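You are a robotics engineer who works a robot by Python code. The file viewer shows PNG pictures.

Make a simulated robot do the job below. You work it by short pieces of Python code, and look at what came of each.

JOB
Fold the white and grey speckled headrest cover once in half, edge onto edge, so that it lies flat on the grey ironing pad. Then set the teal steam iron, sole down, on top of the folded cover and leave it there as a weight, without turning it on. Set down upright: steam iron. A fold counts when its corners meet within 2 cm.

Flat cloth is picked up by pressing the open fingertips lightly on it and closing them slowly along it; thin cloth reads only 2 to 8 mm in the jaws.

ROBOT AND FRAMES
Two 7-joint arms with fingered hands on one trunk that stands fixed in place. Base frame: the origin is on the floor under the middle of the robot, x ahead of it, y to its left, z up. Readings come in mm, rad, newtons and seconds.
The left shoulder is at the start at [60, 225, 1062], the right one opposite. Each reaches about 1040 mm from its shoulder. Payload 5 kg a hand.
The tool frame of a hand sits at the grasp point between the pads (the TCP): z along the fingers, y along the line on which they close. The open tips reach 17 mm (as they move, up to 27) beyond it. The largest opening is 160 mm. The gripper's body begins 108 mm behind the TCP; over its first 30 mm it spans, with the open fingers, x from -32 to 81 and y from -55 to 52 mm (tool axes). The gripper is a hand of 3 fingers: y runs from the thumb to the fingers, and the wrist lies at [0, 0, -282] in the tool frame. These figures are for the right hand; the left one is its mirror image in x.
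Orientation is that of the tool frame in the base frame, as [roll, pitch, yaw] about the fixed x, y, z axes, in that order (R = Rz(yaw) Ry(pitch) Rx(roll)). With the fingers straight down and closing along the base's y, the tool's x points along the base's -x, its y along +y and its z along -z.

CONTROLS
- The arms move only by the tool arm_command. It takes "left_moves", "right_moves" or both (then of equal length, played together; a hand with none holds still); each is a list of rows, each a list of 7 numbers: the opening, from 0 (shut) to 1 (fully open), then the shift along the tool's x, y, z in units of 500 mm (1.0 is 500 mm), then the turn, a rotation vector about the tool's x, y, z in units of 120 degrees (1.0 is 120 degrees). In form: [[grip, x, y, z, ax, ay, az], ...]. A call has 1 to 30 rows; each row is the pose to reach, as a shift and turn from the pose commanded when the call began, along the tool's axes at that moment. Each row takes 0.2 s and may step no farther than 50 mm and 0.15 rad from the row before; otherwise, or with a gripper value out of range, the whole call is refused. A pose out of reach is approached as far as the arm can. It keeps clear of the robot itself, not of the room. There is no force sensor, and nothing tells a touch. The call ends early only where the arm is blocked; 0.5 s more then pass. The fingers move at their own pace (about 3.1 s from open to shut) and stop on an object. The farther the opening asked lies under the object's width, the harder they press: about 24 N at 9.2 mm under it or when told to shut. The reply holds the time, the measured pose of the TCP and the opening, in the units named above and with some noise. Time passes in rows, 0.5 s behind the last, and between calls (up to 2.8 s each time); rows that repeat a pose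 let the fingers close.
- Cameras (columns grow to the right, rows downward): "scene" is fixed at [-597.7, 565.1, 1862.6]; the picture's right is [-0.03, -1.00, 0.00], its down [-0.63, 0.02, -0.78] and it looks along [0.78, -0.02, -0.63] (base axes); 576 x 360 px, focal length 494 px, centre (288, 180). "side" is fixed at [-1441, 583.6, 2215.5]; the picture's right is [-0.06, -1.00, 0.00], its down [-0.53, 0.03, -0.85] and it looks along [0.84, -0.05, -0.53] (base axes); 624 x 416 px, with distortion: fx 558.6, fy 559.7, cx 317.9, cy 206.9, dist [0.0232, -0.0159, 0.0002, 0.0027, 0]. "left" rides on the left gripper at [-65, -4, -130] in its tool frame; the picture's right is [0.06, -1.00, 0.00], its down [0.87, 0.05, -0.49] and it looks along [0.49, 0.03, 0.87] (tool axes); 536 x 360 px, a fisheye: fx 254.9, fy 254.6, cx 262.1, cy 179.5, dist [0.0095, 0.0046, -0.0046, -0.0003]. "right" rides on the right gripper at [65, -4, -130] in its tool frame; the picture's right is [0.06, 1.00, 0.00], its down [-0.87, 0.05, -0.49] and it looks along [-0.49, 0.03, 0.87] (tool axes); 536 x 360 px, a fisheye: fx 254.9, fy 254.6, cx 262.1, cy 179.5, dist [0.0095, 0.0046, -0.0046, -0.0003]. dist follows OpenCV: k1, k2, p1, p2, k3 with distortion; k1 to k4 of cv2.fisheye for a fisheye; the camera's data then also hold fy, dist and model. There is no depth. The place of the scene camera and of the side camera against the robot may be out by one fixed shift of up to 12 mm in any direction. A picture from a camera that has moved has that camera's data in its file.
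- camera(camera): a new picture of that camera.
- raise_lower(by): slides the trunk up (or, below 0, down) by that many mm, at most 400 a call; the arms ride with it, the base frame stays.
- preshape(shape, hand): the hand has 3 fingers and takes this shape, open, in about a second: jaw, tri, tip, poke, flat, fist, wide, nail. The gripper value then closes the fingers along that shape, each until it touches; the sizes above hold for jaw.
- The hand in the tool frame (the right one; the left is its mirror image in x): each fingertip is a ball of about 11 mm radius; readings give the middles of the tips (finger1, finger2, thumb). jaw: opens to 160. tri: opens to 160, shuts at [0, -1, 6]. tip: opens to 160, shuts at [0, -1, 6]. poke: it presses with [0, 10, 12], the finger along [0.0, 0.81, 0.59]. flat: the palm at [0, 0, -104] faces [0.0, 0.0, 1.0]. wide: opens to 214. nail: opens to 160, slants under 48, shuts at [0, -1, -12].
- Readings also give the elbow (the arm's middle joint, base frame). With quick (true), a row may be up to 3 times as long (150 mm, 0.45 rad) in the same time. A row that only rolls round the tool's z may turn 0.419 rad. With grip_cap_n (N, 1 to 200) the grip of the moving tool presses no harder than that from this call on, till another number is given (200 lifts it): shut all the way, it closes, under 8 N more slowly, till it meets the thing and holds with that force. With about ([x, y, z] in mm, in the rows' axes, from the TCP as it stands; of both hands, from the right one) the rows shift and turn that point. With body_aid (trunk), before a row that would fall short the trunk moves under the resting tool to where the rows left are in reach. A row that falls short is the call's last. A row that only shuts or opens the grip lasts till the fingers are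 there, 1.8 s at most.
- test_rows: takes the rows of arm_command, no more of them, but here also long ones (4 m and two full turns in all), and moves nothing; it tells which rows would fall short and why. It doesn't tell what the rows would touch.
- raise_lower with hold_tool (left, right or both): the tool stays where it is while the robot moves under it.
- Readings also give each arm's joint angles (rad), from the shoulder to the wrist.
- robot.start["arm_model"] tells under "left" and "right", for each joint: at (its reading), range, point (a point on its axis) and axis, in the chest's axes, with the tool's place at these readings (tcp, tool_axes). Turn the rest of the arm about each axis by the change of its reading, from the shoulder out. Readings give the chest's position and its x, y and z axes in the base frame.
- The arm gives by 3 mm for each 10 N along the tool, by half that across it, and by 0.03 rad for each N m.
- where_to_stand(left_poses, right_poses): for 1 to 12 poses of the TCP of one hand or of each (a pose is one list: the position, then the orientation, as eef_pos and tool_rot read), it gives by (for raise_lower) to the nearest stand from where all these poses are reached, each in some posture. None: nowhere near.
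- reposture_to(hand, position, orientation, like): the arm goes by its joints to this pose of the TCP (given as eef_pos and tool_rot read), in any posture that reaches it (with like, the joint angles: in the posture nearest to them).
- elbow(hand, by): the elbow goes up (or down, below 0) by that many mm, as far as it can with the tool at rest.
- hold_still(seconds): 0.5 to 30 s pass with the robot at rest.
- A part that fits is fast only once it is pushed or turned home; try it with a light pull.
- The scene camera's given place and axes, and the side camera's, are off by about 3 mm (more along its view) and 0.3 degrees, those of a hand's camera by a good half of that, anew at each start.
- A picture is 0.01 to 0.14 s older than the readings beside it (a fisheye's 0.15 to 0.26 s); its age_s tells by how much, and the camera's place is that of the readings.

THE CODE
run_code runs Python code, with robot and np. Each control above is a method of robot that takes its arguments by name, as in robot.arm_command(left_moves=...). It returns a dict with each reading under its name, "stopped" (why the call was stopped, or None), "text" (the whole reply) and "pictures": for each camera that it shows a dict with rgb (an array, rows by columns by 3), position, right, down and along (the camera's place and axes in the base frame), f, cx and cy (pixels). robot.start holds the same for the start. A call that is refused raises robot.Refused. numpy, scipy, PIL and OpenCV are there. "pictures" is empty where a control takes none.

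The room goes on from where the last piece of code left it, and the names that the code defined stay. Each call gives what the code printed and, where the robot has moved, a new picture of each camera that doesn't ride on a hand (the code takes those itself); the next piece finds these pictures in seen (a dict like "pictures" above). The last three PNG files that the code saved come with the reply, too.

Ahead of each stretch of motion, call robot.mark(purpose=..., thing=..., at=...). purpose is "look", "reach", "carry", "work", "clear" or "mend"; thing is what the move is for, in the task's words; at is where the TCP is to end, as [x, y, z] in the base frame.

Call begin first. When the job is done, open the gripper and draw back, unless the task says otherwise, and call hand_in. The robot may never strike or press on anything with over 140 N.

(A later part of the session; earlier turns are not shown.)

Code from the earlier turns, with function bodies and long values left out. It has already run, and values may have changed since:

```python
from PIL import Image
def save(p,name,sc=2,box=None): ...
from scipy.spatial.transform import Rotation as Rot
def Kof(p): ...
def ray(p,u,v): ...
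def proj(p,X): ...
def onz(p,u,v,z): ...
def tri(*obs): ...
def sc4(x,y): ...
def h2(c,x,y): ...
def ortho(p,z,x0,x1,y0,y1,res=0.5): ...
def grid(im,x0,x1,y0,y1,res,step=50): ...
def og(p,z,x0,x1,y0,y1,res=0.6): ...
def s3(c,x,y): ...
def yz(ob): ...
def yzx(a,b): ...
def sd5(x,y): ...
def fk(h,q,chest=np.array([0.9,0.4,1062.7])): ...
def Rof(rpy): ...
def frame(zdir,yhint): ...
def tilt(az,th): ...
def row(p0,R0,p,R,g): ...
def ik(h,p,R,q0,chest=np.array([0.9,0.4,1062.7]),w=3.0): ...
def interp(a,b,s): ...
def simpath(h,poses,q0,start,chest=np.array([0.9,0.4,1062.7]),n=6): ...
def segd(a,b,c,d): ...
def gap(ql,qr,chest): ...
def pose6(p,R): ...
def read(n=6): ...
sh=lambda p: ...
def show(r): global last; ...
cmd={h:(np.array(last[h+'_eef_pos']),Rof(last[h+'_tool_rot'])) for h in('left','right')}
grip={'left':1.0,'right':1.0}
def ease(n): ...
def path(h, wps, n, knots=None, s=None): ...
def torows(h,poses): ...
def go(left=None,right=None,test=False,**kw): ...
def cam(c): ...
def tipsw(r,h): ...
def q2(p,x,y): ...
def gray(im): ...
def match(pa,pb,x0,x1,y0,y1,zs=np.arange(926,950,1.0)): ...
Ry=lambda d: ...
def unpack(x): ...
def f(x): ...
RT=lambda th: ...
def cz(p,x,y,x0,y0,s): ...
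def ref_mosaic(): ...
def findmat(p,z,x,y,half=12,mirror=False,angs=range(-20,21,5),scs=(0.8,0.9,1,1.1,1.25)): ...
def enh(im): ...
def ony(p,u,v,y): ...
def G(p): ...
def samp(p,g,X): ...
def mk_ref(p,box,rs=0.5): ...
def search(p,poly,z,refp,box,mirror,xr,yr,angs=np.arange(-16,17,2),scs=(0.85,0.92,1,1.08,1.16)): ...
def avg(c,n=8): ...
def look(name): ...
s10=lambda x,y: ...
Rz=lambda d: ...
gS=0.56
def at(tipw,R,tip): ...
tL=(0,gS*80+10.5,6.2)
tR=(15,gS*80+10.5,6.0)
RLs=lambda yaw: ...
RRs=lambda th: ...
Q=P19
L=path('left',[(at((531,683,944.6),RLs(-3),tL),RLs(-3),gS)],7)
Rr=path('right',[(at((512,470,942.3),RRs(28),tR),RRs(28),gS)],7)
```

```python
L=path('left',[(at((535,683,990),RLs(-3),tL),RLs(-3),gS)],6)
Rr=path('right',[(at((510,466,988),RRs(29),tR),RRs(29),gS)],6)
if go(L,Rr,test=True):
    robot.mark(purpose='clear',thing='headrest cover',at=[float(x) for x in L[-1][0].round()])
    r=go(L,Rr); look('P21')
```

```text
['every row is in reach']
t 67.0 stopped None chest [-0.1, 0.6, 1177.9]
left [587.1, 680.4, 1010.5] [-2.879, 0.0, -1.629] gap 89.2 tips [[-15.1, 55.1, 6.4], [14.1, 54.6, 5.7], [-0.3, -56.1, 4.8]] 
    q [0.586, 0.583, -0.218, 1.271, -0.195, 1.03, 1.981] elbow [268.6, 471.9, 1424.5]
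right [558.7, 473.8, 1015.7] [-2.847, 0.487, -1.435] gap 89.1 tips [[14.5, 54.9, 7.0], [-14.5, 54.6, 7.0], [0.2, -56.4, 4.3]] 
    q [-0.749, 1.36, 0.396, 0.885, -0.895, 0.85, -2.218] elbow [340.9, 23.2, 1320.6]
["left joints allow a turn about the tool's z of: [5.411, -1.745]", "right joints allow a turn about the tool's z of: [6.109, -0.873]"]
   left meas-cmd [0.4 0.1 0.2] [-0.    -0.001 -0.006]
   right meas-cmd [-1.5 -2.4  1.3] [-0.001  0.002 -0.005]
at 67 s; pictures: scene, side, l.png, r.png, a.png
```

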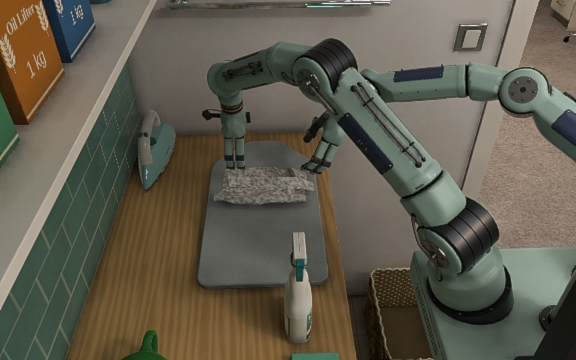

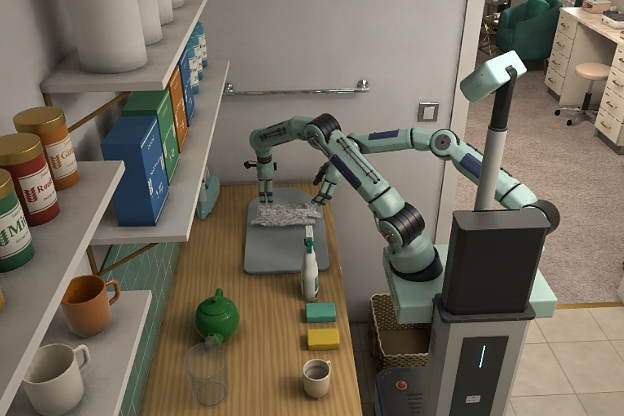

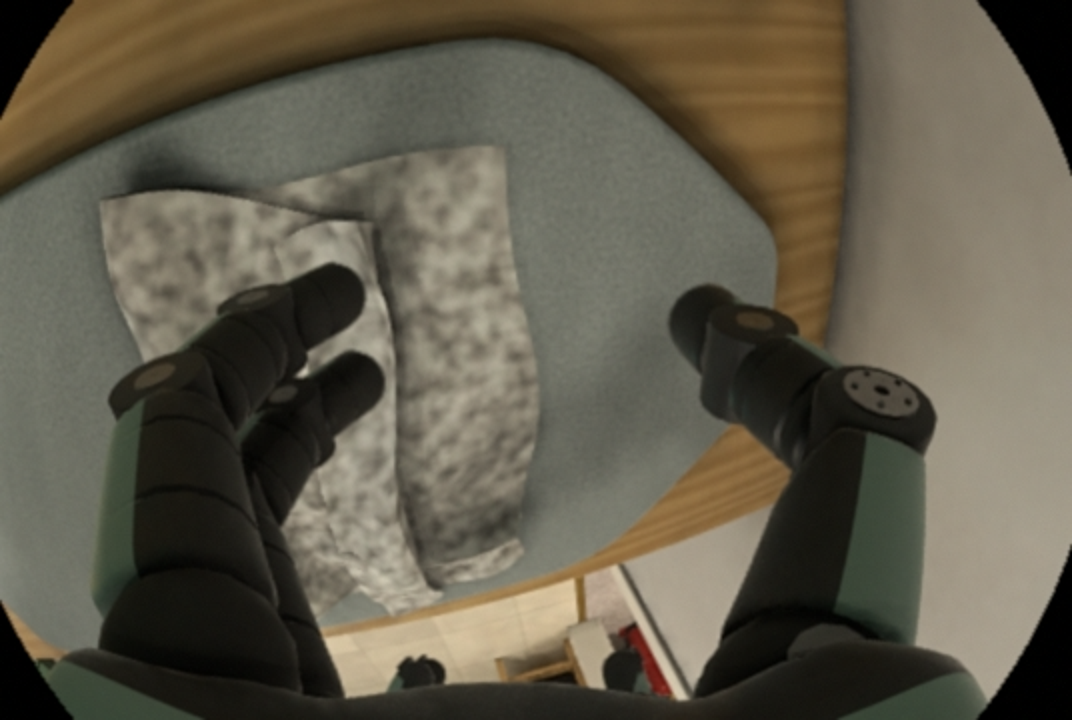

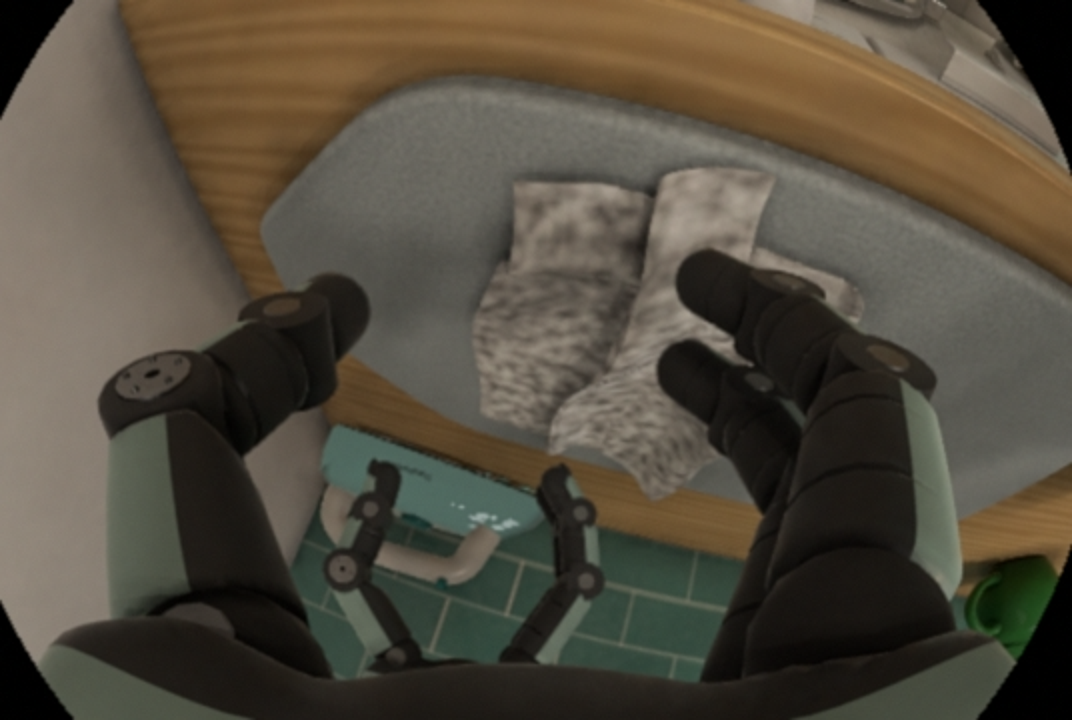

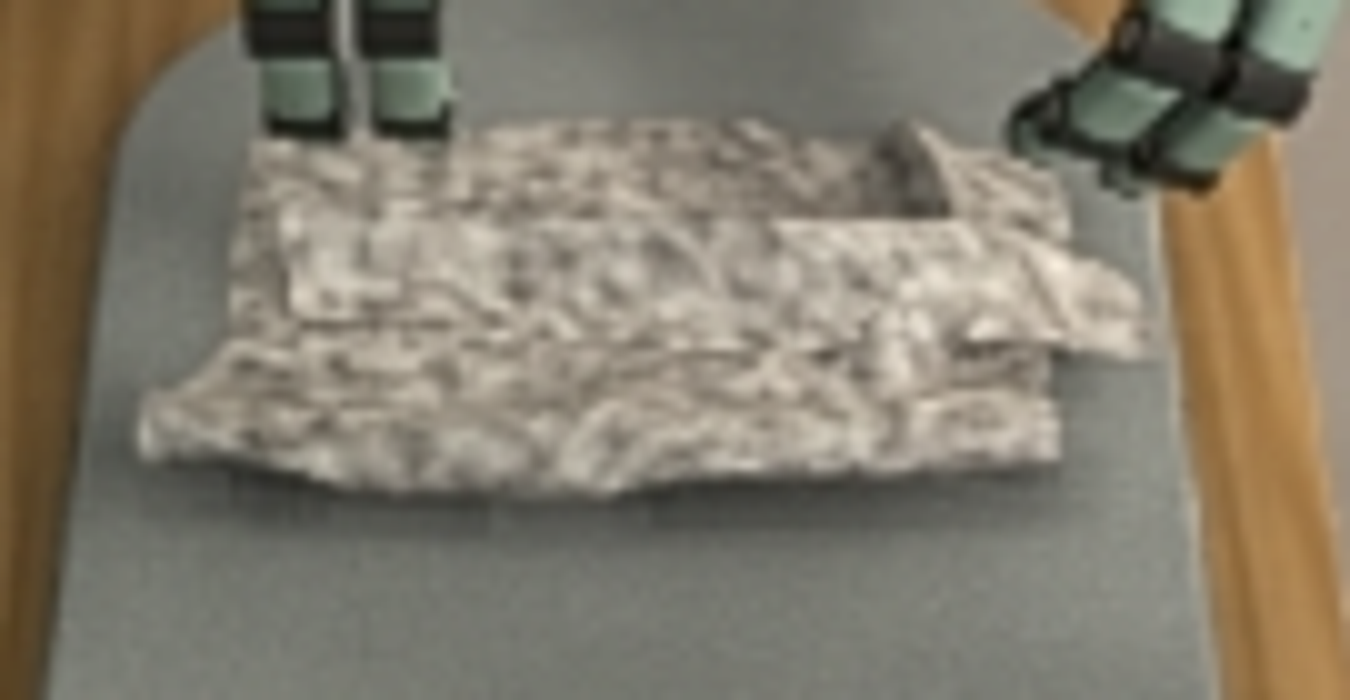

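```python
Q=P21
print('FL',onz(*q2(Q['left'],503,146),932.5),'FR',onz(*q2(Q['right'],514,182),932.5))
print('NR',tri(q2(Q['right'],774,175),s10(1150,357)))
print('NL',tri(q2(Q['left'],275,245),s10(296,318)))
print('apex L',tri(q2(Q['left'],372,222),s10(285,210)))
Image.fromarray(np.vstack([og(Q['right'],938,400,610,430,760,0.35),og(Q['left'],938,400,610,430,760,0.35)])).save('a.png')
save(Q['left'],'l.png',6,(40,65,280,320)); save(Q['right'],'r.png',6,(220,70,440,260))
```

```text
FL [604.02229354 725.35105048 932.5       ] FR [587.99473539 490.09209119 932.5       ]
NR (array([491.3, 454.7, 934. ]), [1.9, 1.9])
NL (array([508.3, 705.6, 941.3]), [1.8, 1.8])
apex L (array([548. , 708.8, 950.5]), [0.1, 0.1])
at 67 s; pictures: a.png, l.png, r.png
```

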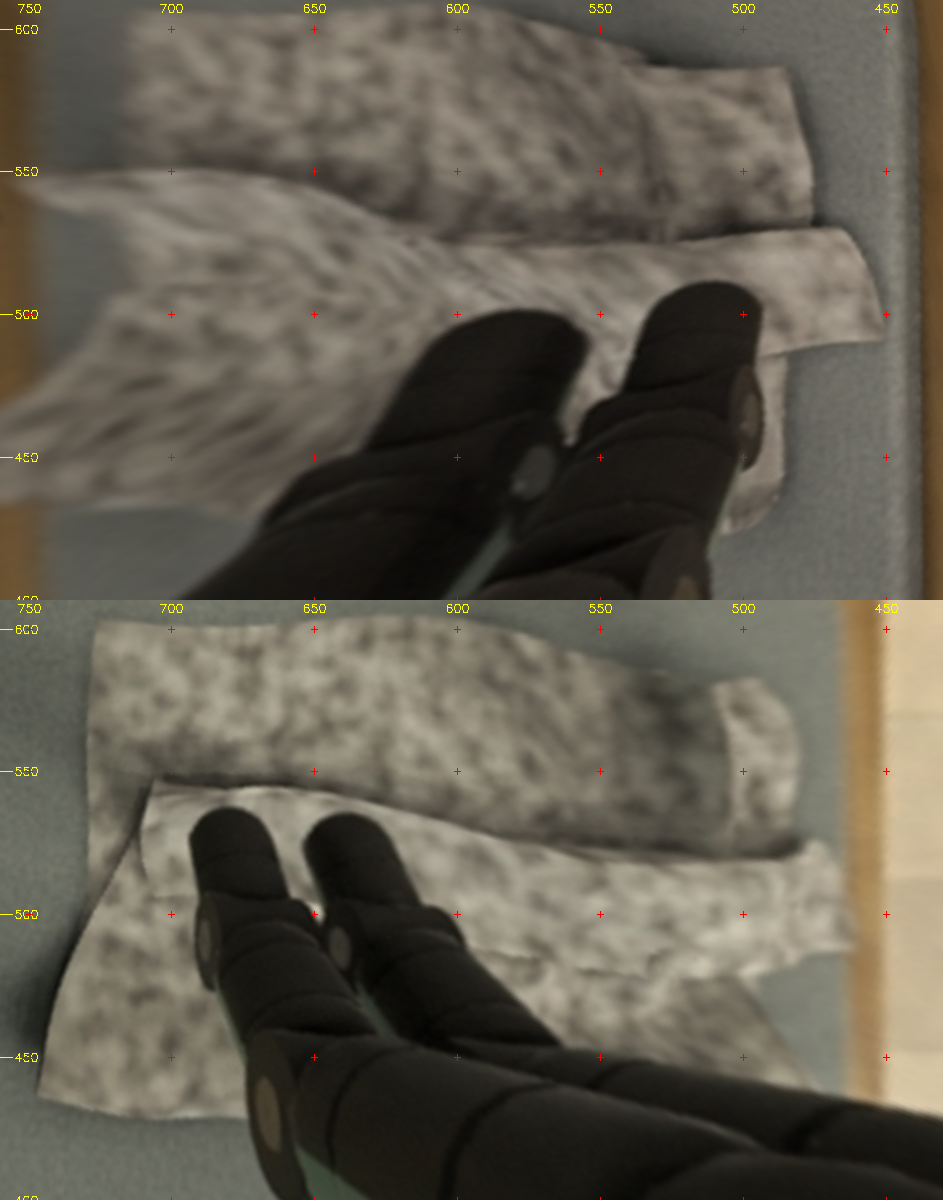

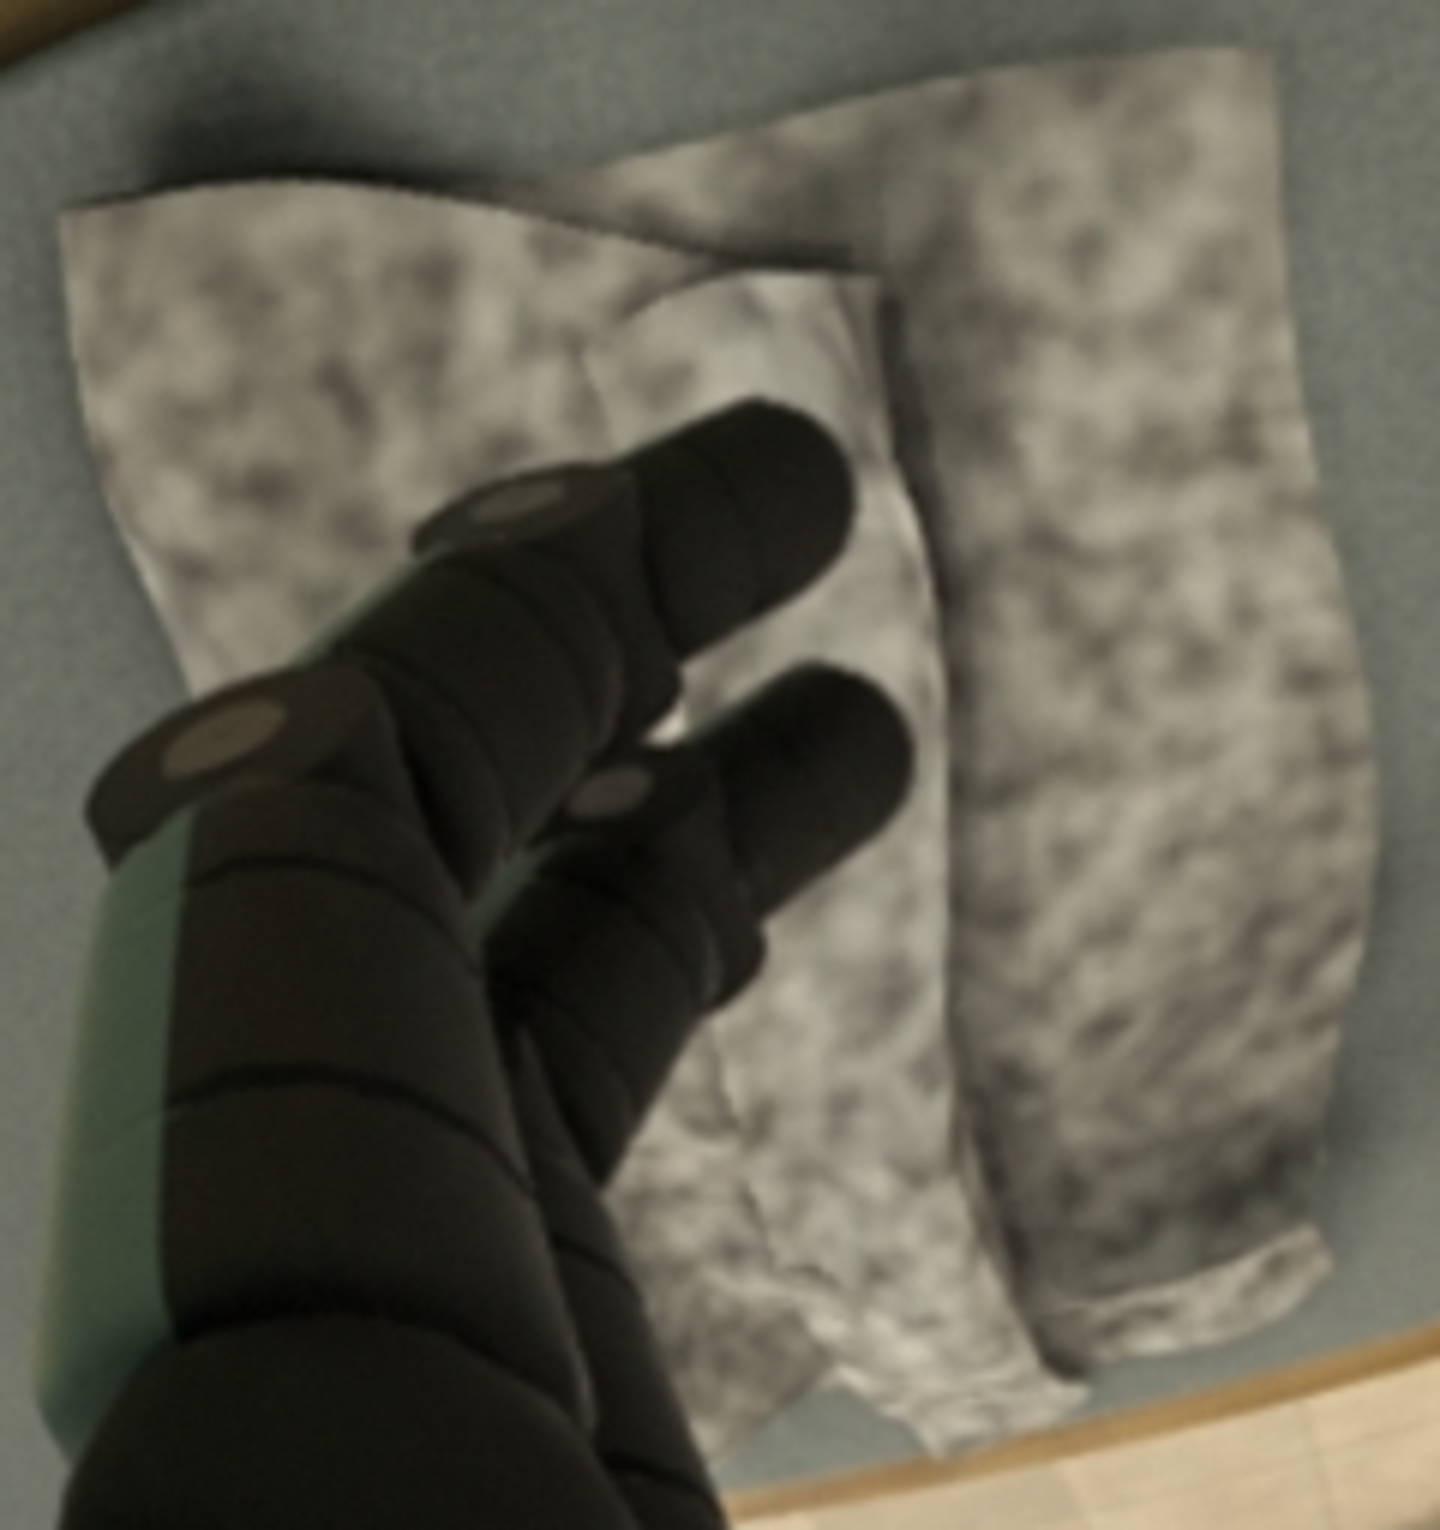

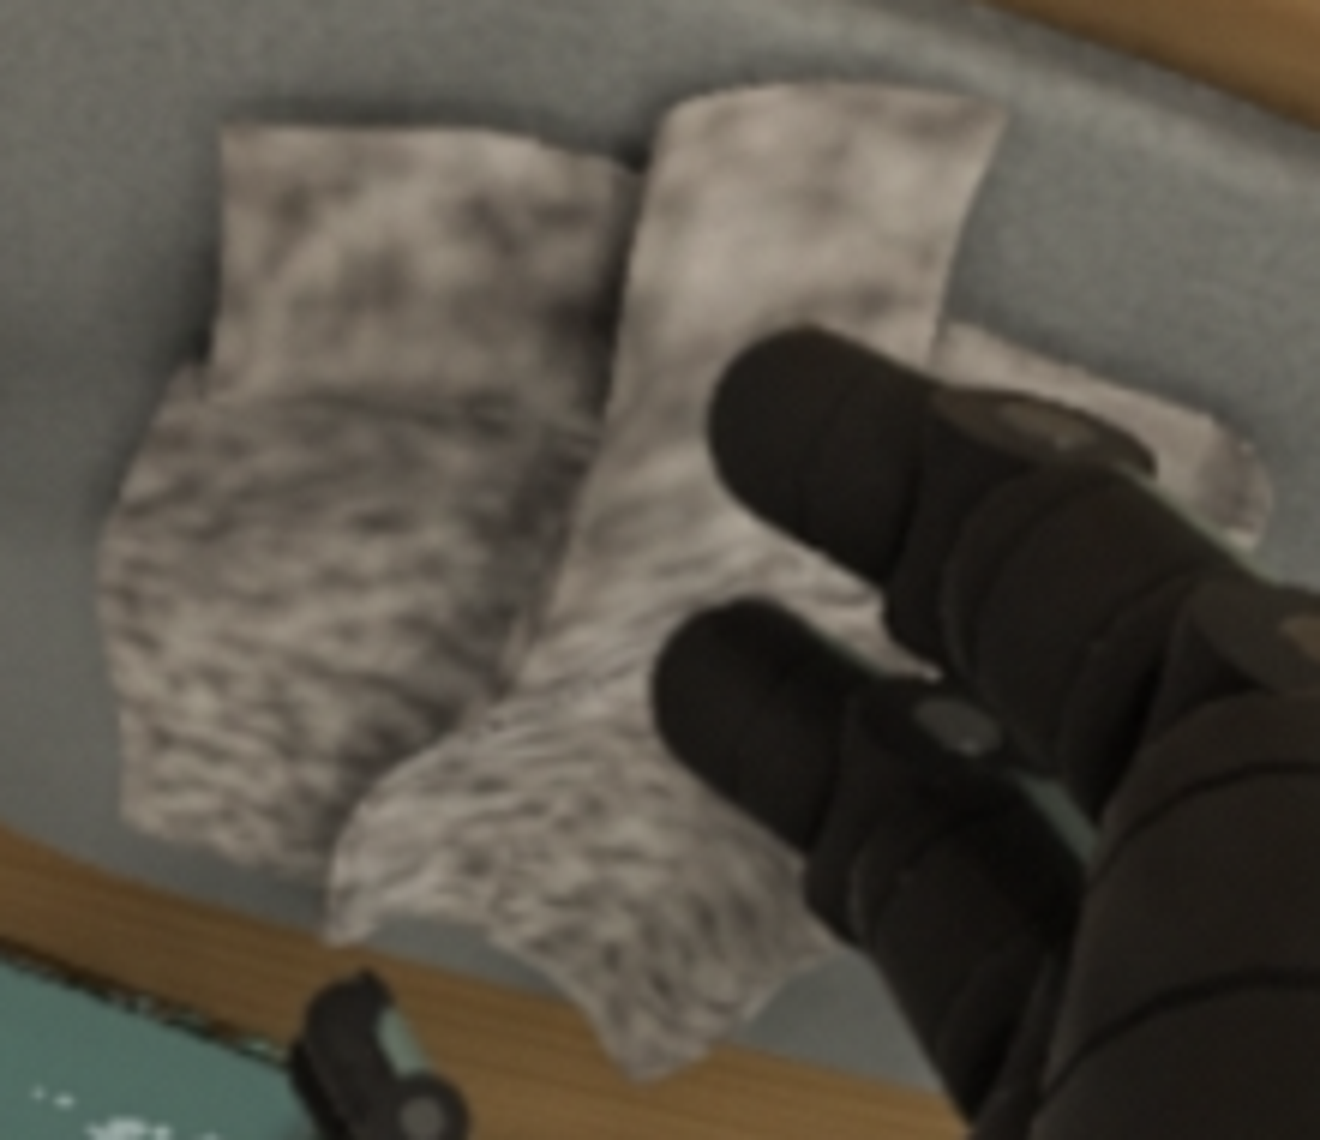

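```python
L=path('left',[(at((518,679,960),RLs(-4),tL),RLs(-4),gS),(at((516,679,944.0),RLs(-4),tL),RLs(-4),gS)],6,knots=[0,0.6,1])
Rr=path('right',[(at((502,467,958),RRs(27),tR),RRs(27),gS),(at((501,467,941.3),RRs(27),tR),RRs(27),gS)],6,knots=[0,0.6,1])
def cont(h,prev,wps,n,**kw):
    sv=(cmd[h],grip[h]); cmd[h]=(np.array(prev[-1][0]),prev[-1][1]); grip[h]=prev[-1][2]
    out=path(h,wps,n,**kw); cmd[h],grip[h]=sv; return prev+out
L=cont('left',L,[(at((410,682,943.8),RLs(-4),tL),RLs(-4),gS)],16)
Rr=cont('right',Rr,[(at((392,468,941.3),RRs(18),tR),RRs(18),gS)],16)
if go(L,Rr,test=True):
    robot.mark(purpose='mend',thing='headrest cover',at=[float(x) for x in L[-1][0].round()])
    r=go(L,Rr); print(tipsw(r,'left').round(1),tipsw(r,'right').round(1)); look('P22')
```

```text
['every row is in reach']
t 71.9 stopped None chest [0.9, -0.5, 1176.7]
left [462.3, 678.7, 964.5] [-2.882, 0.0, -1.634] gap 90.5 tips [[-14.6, 55.8, 6.8], [15.2, 57.6, 6.6], [-0.3, -56.1, 4.8]] 
    q [0.764, 0.421, -0.169, 1.662, -0.07, 0.754, 1.845] elbow [198.0, 478.4, 1456.8]
right [444.0, 478.6, 968.1] [-2.869, 0.308, -1.483] gap 89.4 tips [[15.4, 55.7, 5.2], [-14.5, 54.6, 7.0], [0.2, -56.4, 4.3]] 
    q [-0.96, 1.337, 0.258, 1.047, -0.941, 0.904, -1.946] elbow [281.4, 67.6, 1342.0]
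["left joints allow a turn about the tool's z of: [5.585, -1.92]", "right joints allow a turn about the tool's z of: [5.76, -1.047]"]
   left meas-cmd [0.6 0.3 0.4] [0.    0.002 0.007]
   right meas-cmd [ 1.3 -1.8  2.5] [0.005 0.002 0.005]
[[411.1 696.6 943.6]
 [407.5 666.9 943.3]
 [517.7 675.5 974.3]] [[392.7 465.4 944.4]
 [391.7 494.4 952.1]
 [499.6 479.9 978.6]]
at 72 s; pictures: scene, side, l.png, r.png, a.png
```

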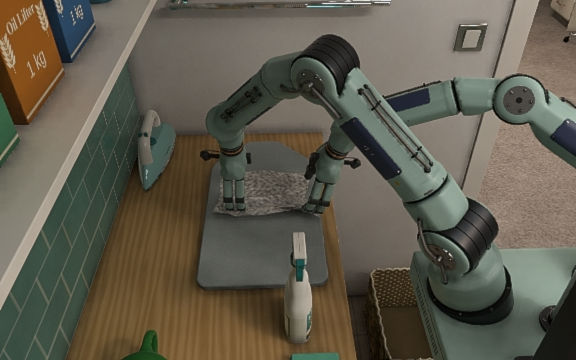

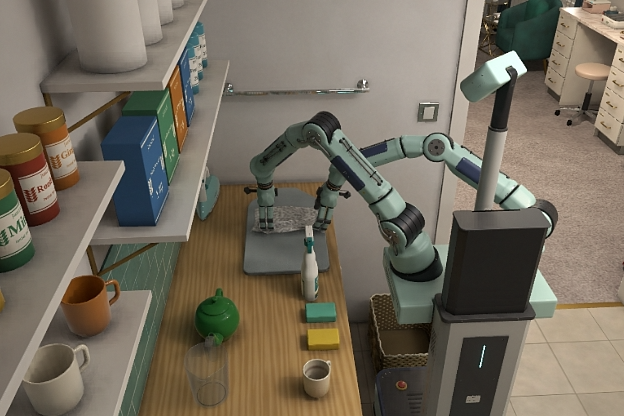

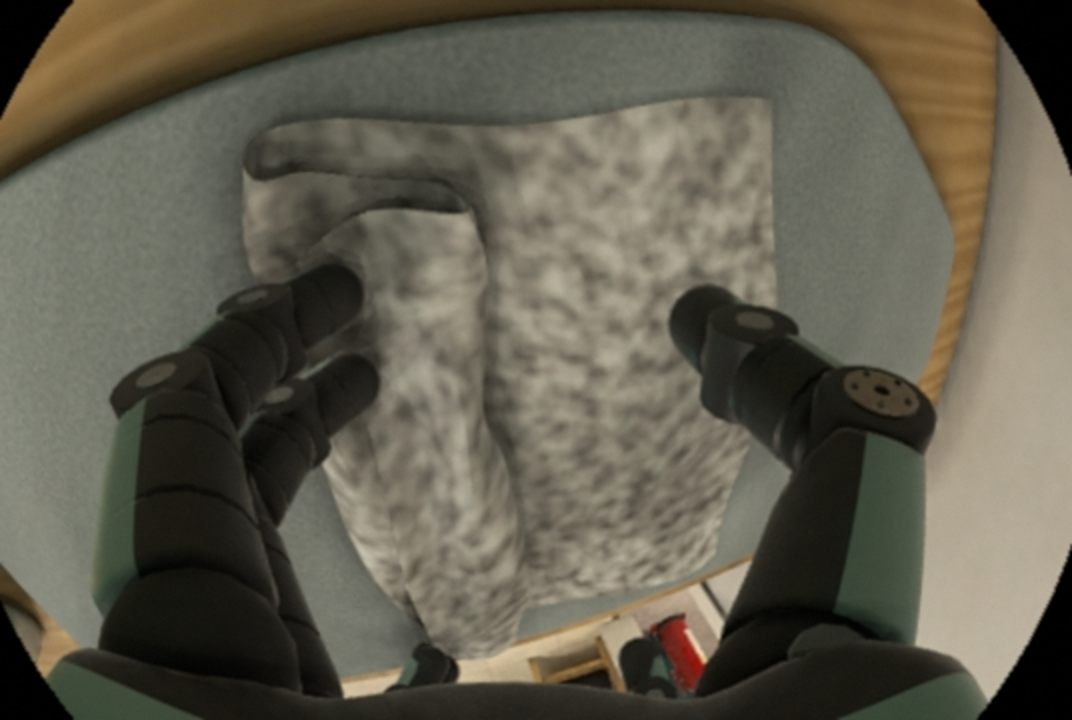

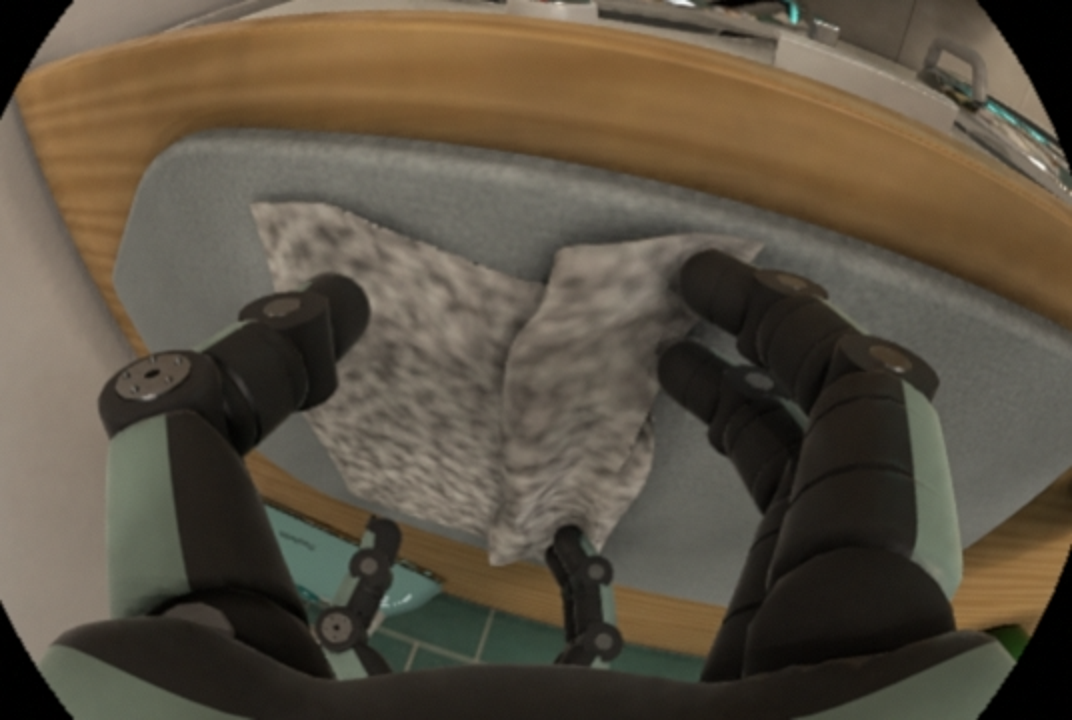

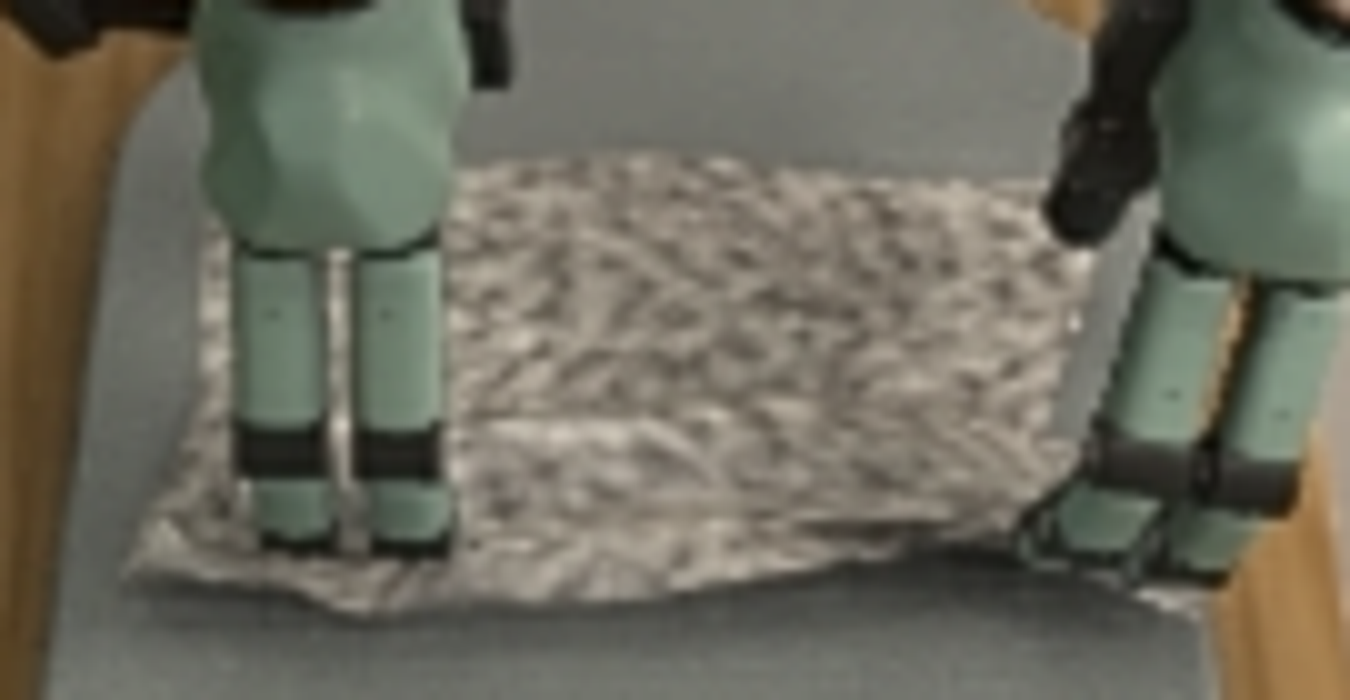

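```python
L=path('left',[(at((408,683,945.9),RLs(-4),tL),RLs(-4),gS),(at((360,688,945.9),RLs(-3),tL),RLs(-3),gS)],10,knots=[0,0.1,1])
Rr=path('right',[(at((345,470,941.6),RRs(13),tR),RRs(13),gS)],10)
if go(L,Rr,test=True):
    robot.mark(purpose='mend',thing='headrest cover',at=[float(x) for x in L[-1][0].round()])
    r=go(L,Rr); print(tipsw(r,'left').round(1),tipsw(r,'right').round(1)); look('P23')
    save(np.clip(P23['scene']['rgb']*1.5,0,255).astype(np.uint8),'a.png',8,(190,155,340,260))
```

```text
['every row is in reach']
t 74.4 stopped None chest [1.0, 0.3, 1176.2]
left [410.7, 685.5, 966.8] [-2.879, -0.002, -1.625] gap 89.2 tips [[-15.1, 55.3, 6.2], [14.8, 56.8, 5.9], [-0.3, -56.1, 4.8]] 
    q [0.883, 0.358, -0.122, 1.747, -0.042, 0.726, 1.761] elbow [169.0, 479.1, 1472.8]
right [397.0, 481.1, 967.4] [-2.872, 0.217, -1.512] gap 89.3 tips [[15.4, 55.7, 5.2], [-14.5, 54.6, 7.0], [0.2, -56.4, 4.3]] 
    q [-1.063, 1.353, 0.227, 1.016, -0.948, 1.035, -1.922] elbow [247.5, 91.3, 1347.7]
["left joints allow a turn about the tool's z of: [5.411, -1.92]", "right joints allow a turn about the tool's z of: [5.585, -1.047]"]
   left meas-cmd [-1.   0.2  0.6] [-0.002 -0.001 -0.002]
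   right meas-cmd [ 1.  -2.2  2.6] [-0.002 -0.001 -0.001]
[[359.8 703.3 946.4]
 [356.7 673.6 946.4]
 [466.1 682.8 976.7]] [[345.4 467.3 944.7]
 [345.2 496.8 949.7]
 [452.6 481.8 978. ]]
at 75 s; pictures: scene, side, l.png, r.png, a.png
```

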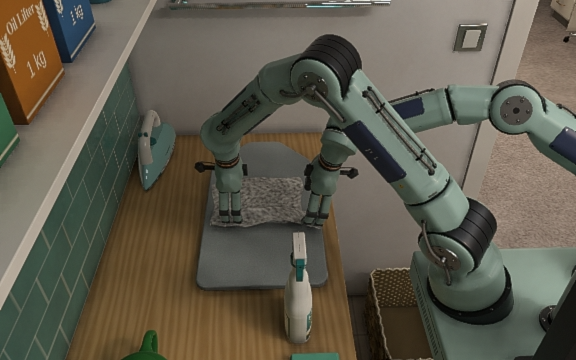

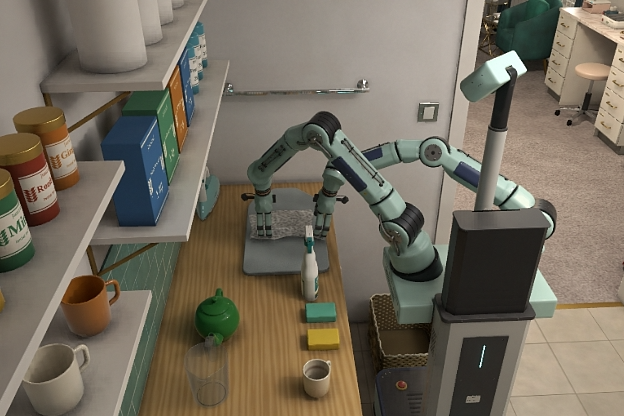

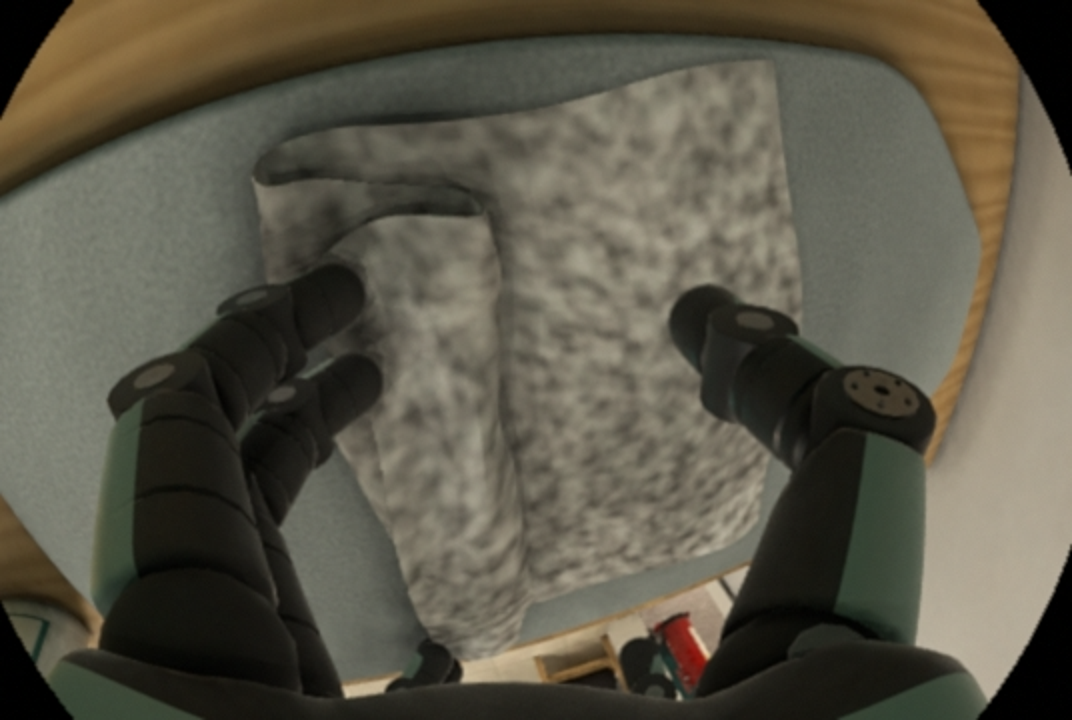

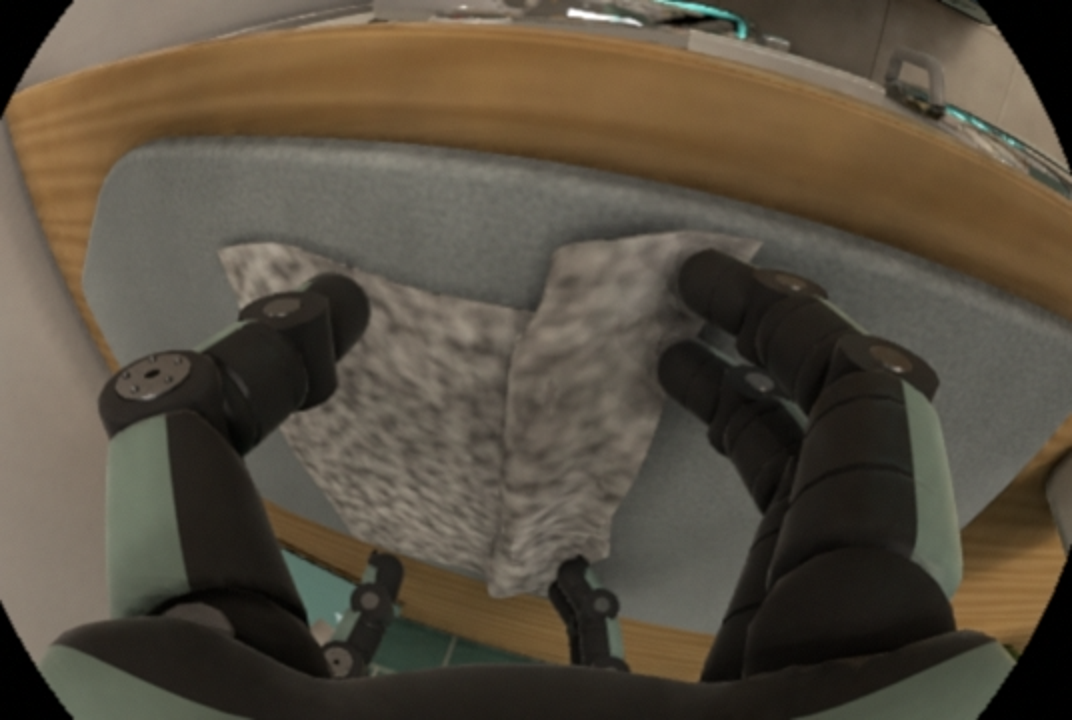

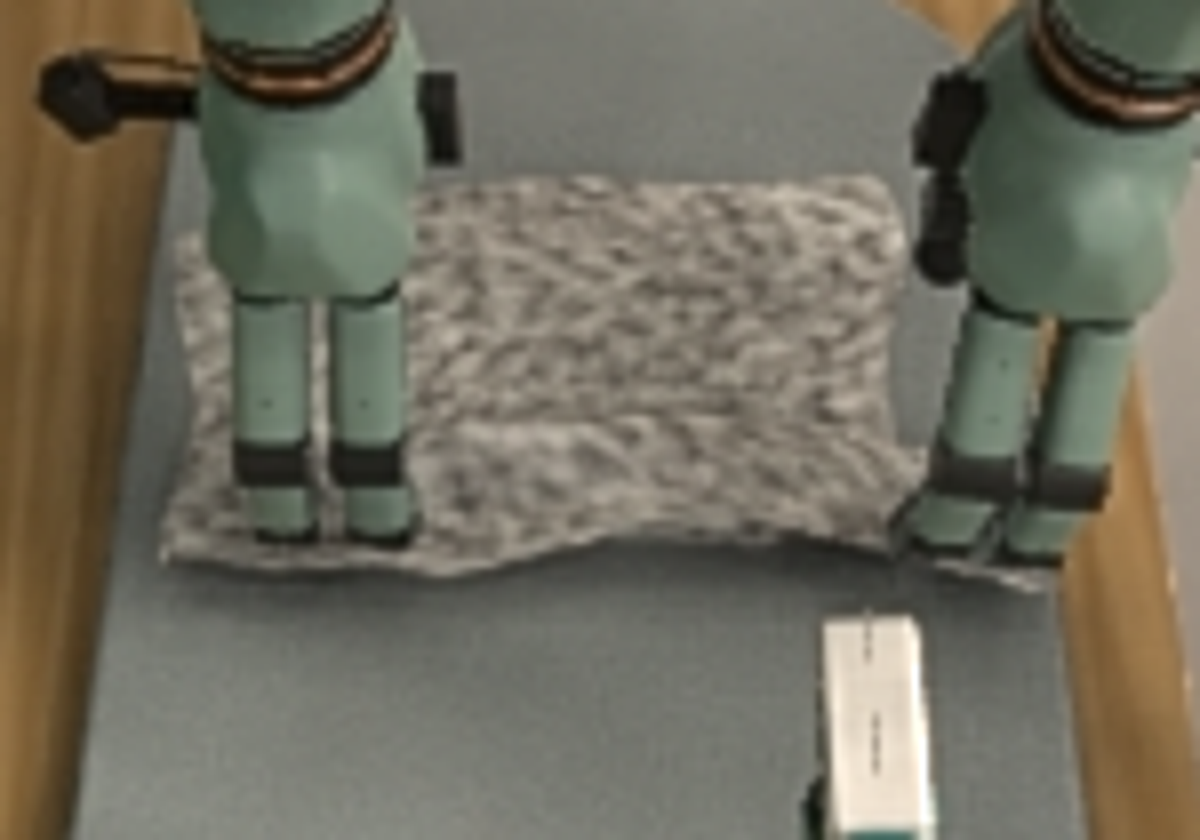

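```python
Q=P23
print('FL',onz(*q2(Q['left'],773,60),932.5),'FR',onz(*q2(Q['right'],219,248),932.5))
Image.fromarray(np.vstack([og(Q['right'],938,300,600,430,780,0.45),og(Q['left'],938,300,600,430,780,0.45)])).save('a.png')
```

```text
FL [528.72446215 761.35165022 932.5       ] FR [556.11976161 496.76086189 932.5       ]
at 75 s; pictures: a.png
```

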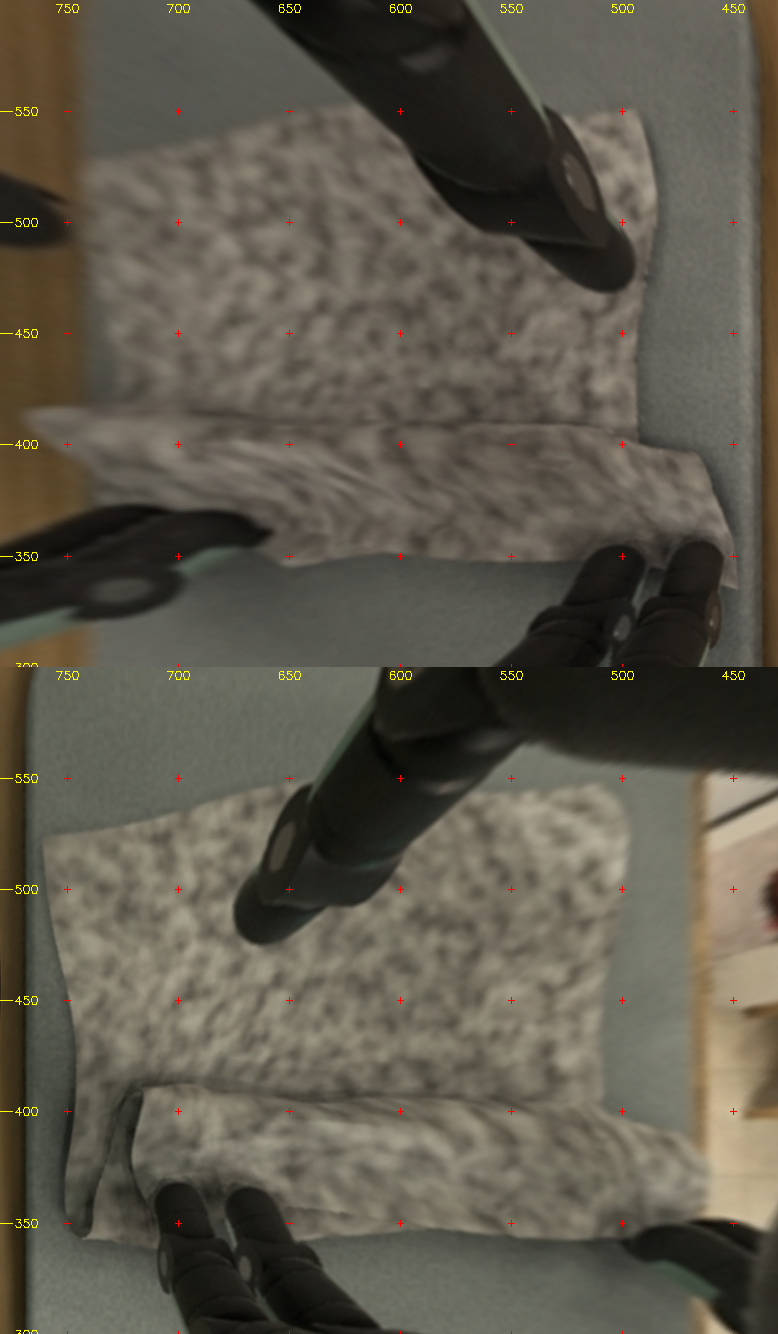

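```python
def twopt(A,B,ax,th):
    # A: finger contact (tool x=ax), B: thumb; th: lean about the line AB (fingers toward +y)
    A=np.array(A,float);B=np.array(B,float); d=np.linalg.norm(A-B)
    h=(np.sqrt(d*d-ax*ax-1)-22)/2
    a=np.array([ax,h+10.5,6.]); b=np.array([0,-(h+11.5),5.])
    e1=(b-a)/d; z=np.array([0,0,1.]); e3=z-e1*(z@e1); e3/=np.linalg.norm(e3); T=np.stack([e1,np.cross(e3,e1),e3],1)
    f1=(B-A)/d; w=np.array([0,0,-1.]); f3=w-f1*(w@f1); f3/=np.linalg.norm(f3)
    f3=Rot.from_rotvec(f1*np.radians(th)).apply(f3); W=np.stack([f1,np.cross(f3,f1),f3],1)
    R=W@T.T; return (A-R@a,R,float(np.clip(h/80,0,1)))
l1=twopt((358,688,945.5),(428,688,958),0,0); l2=twopt((358,688,945.2),(428,688,942.3),0,0)
r1=twopt((345,470,941.6),(428,518,958),15,20); r2=twopt((345,470,941.6),(428,518,942.3),15,23)
L=path('left',[l1,l2],10,knots=[0,0.7,1]); Rr=path('right',[r1,r2],10,knots=[0,0.7,1])
n=17
for i in range(1,n+1):
    s=i/n
    L.append(twopt((358-111*s,688+2*s,np.interp(s,[0,0.5,0.8,1],[945.2,944.5,942.8,942.5])),(428,688,942.3),0,0))
    Rr.append(twopt((345-92*s,470+2*s,941.6),(428,518,942.3),15,23-10*s))
print(L[-1],Rr[9],Rr[-1])
if go(L,Rr,test=True):
    robot.mark(purpose='mend',thing='headrest cover',at=[float(x) for x in L[-1][0].round()])
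    r=go(L,Rr); print(tipsw(r,'left').round(1),tipsw(r,'right').round(1)); look('P24')
    save(np.clip(P24['scene']['rgb']*1.5,0,255).astype(np.uint8),'a.png',8,(190,165,340,280))
```

```text
(array([337.03650101, 689.00512154, 947.90319384]), array([[-1.10490493e-02, -9.99916984e-01, -6.62900060e-03],
       [-9.99938957e-01,  1.10488065e-02,  7.32486254e-05],
       [ 0.00000000e+00,  6.62940527e-03, -9.99978025e-01]]), 0.9938024849703109) (array([384.71212537, 498.44697717, 949.93610659]), array([[ 0.32247988, -0.92546272, -0.19881015],
       [-0.86449886, -0.37349595,  0.3363666 ],
       [-0.38554954,  0.06339969, -0.9205064 ]]), 0.45435520030240506) (array([339.07524933, 500.91818414, 948.99948097]), array([[ 0.16754274, -0.98410461, -0.05888586],
       [-0.96006838, -0.17644184,  0.21711051],
       [-0.22404939,  0.02015916, -0.97436927]]), 0.9895032511599068)
['every row is in reach']
t 81.0 stopped None chest [0.7, 0.5, 1176.1]
left [337.0, 690.5, 948.3] [3.132, -0.001, -1.579] gap 118.8 tips [[-15.6, 72.6, 6.6], [15.1, 72.8, 6.9], [0.3, -77.0, 4.6]] 
    q [0.723, 0.386, -0.337, 1.749, -0.319, 0.853, 1.955] elbow [192.7, 473.4, 1467.1]
right [338.6, 499.9, 949.2] [3.123, 0.227, -1.394] gap 147.7 tips [[15.0, 93.0, 4.5], [-14.8, 87.2, 6.1], [0.0, -87.3, 4.5]] 
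    q [-0.977, 1.492, 0.445, 0.789, -0.88, 1.278, -2.32] elbow [271.1, 95.8, 1293.2]
["left joints allow a turn about the tool's z of: [5.411, -1.92]", "right joints allow a turn about the tool's z of: [5.934, -0.698]"]
   left meas-cmd [-0.   1.5  0.4] [-0.001  0.003  0.003]
   right meas-cmd [-0.5 -1.   0.2] [ 0.001 -0.002  0.004]
[[264.5 706.7 942.4]
 [264.  676.  942.1]
 [413.9 689.6 943. ]] [[249.4 469.8 943.1]
 [249.9 499.7 948.2]
 [424.2 516.6 943.2]]
at 81 s; pictures: scene, side, l.png, r.png, a.png
```

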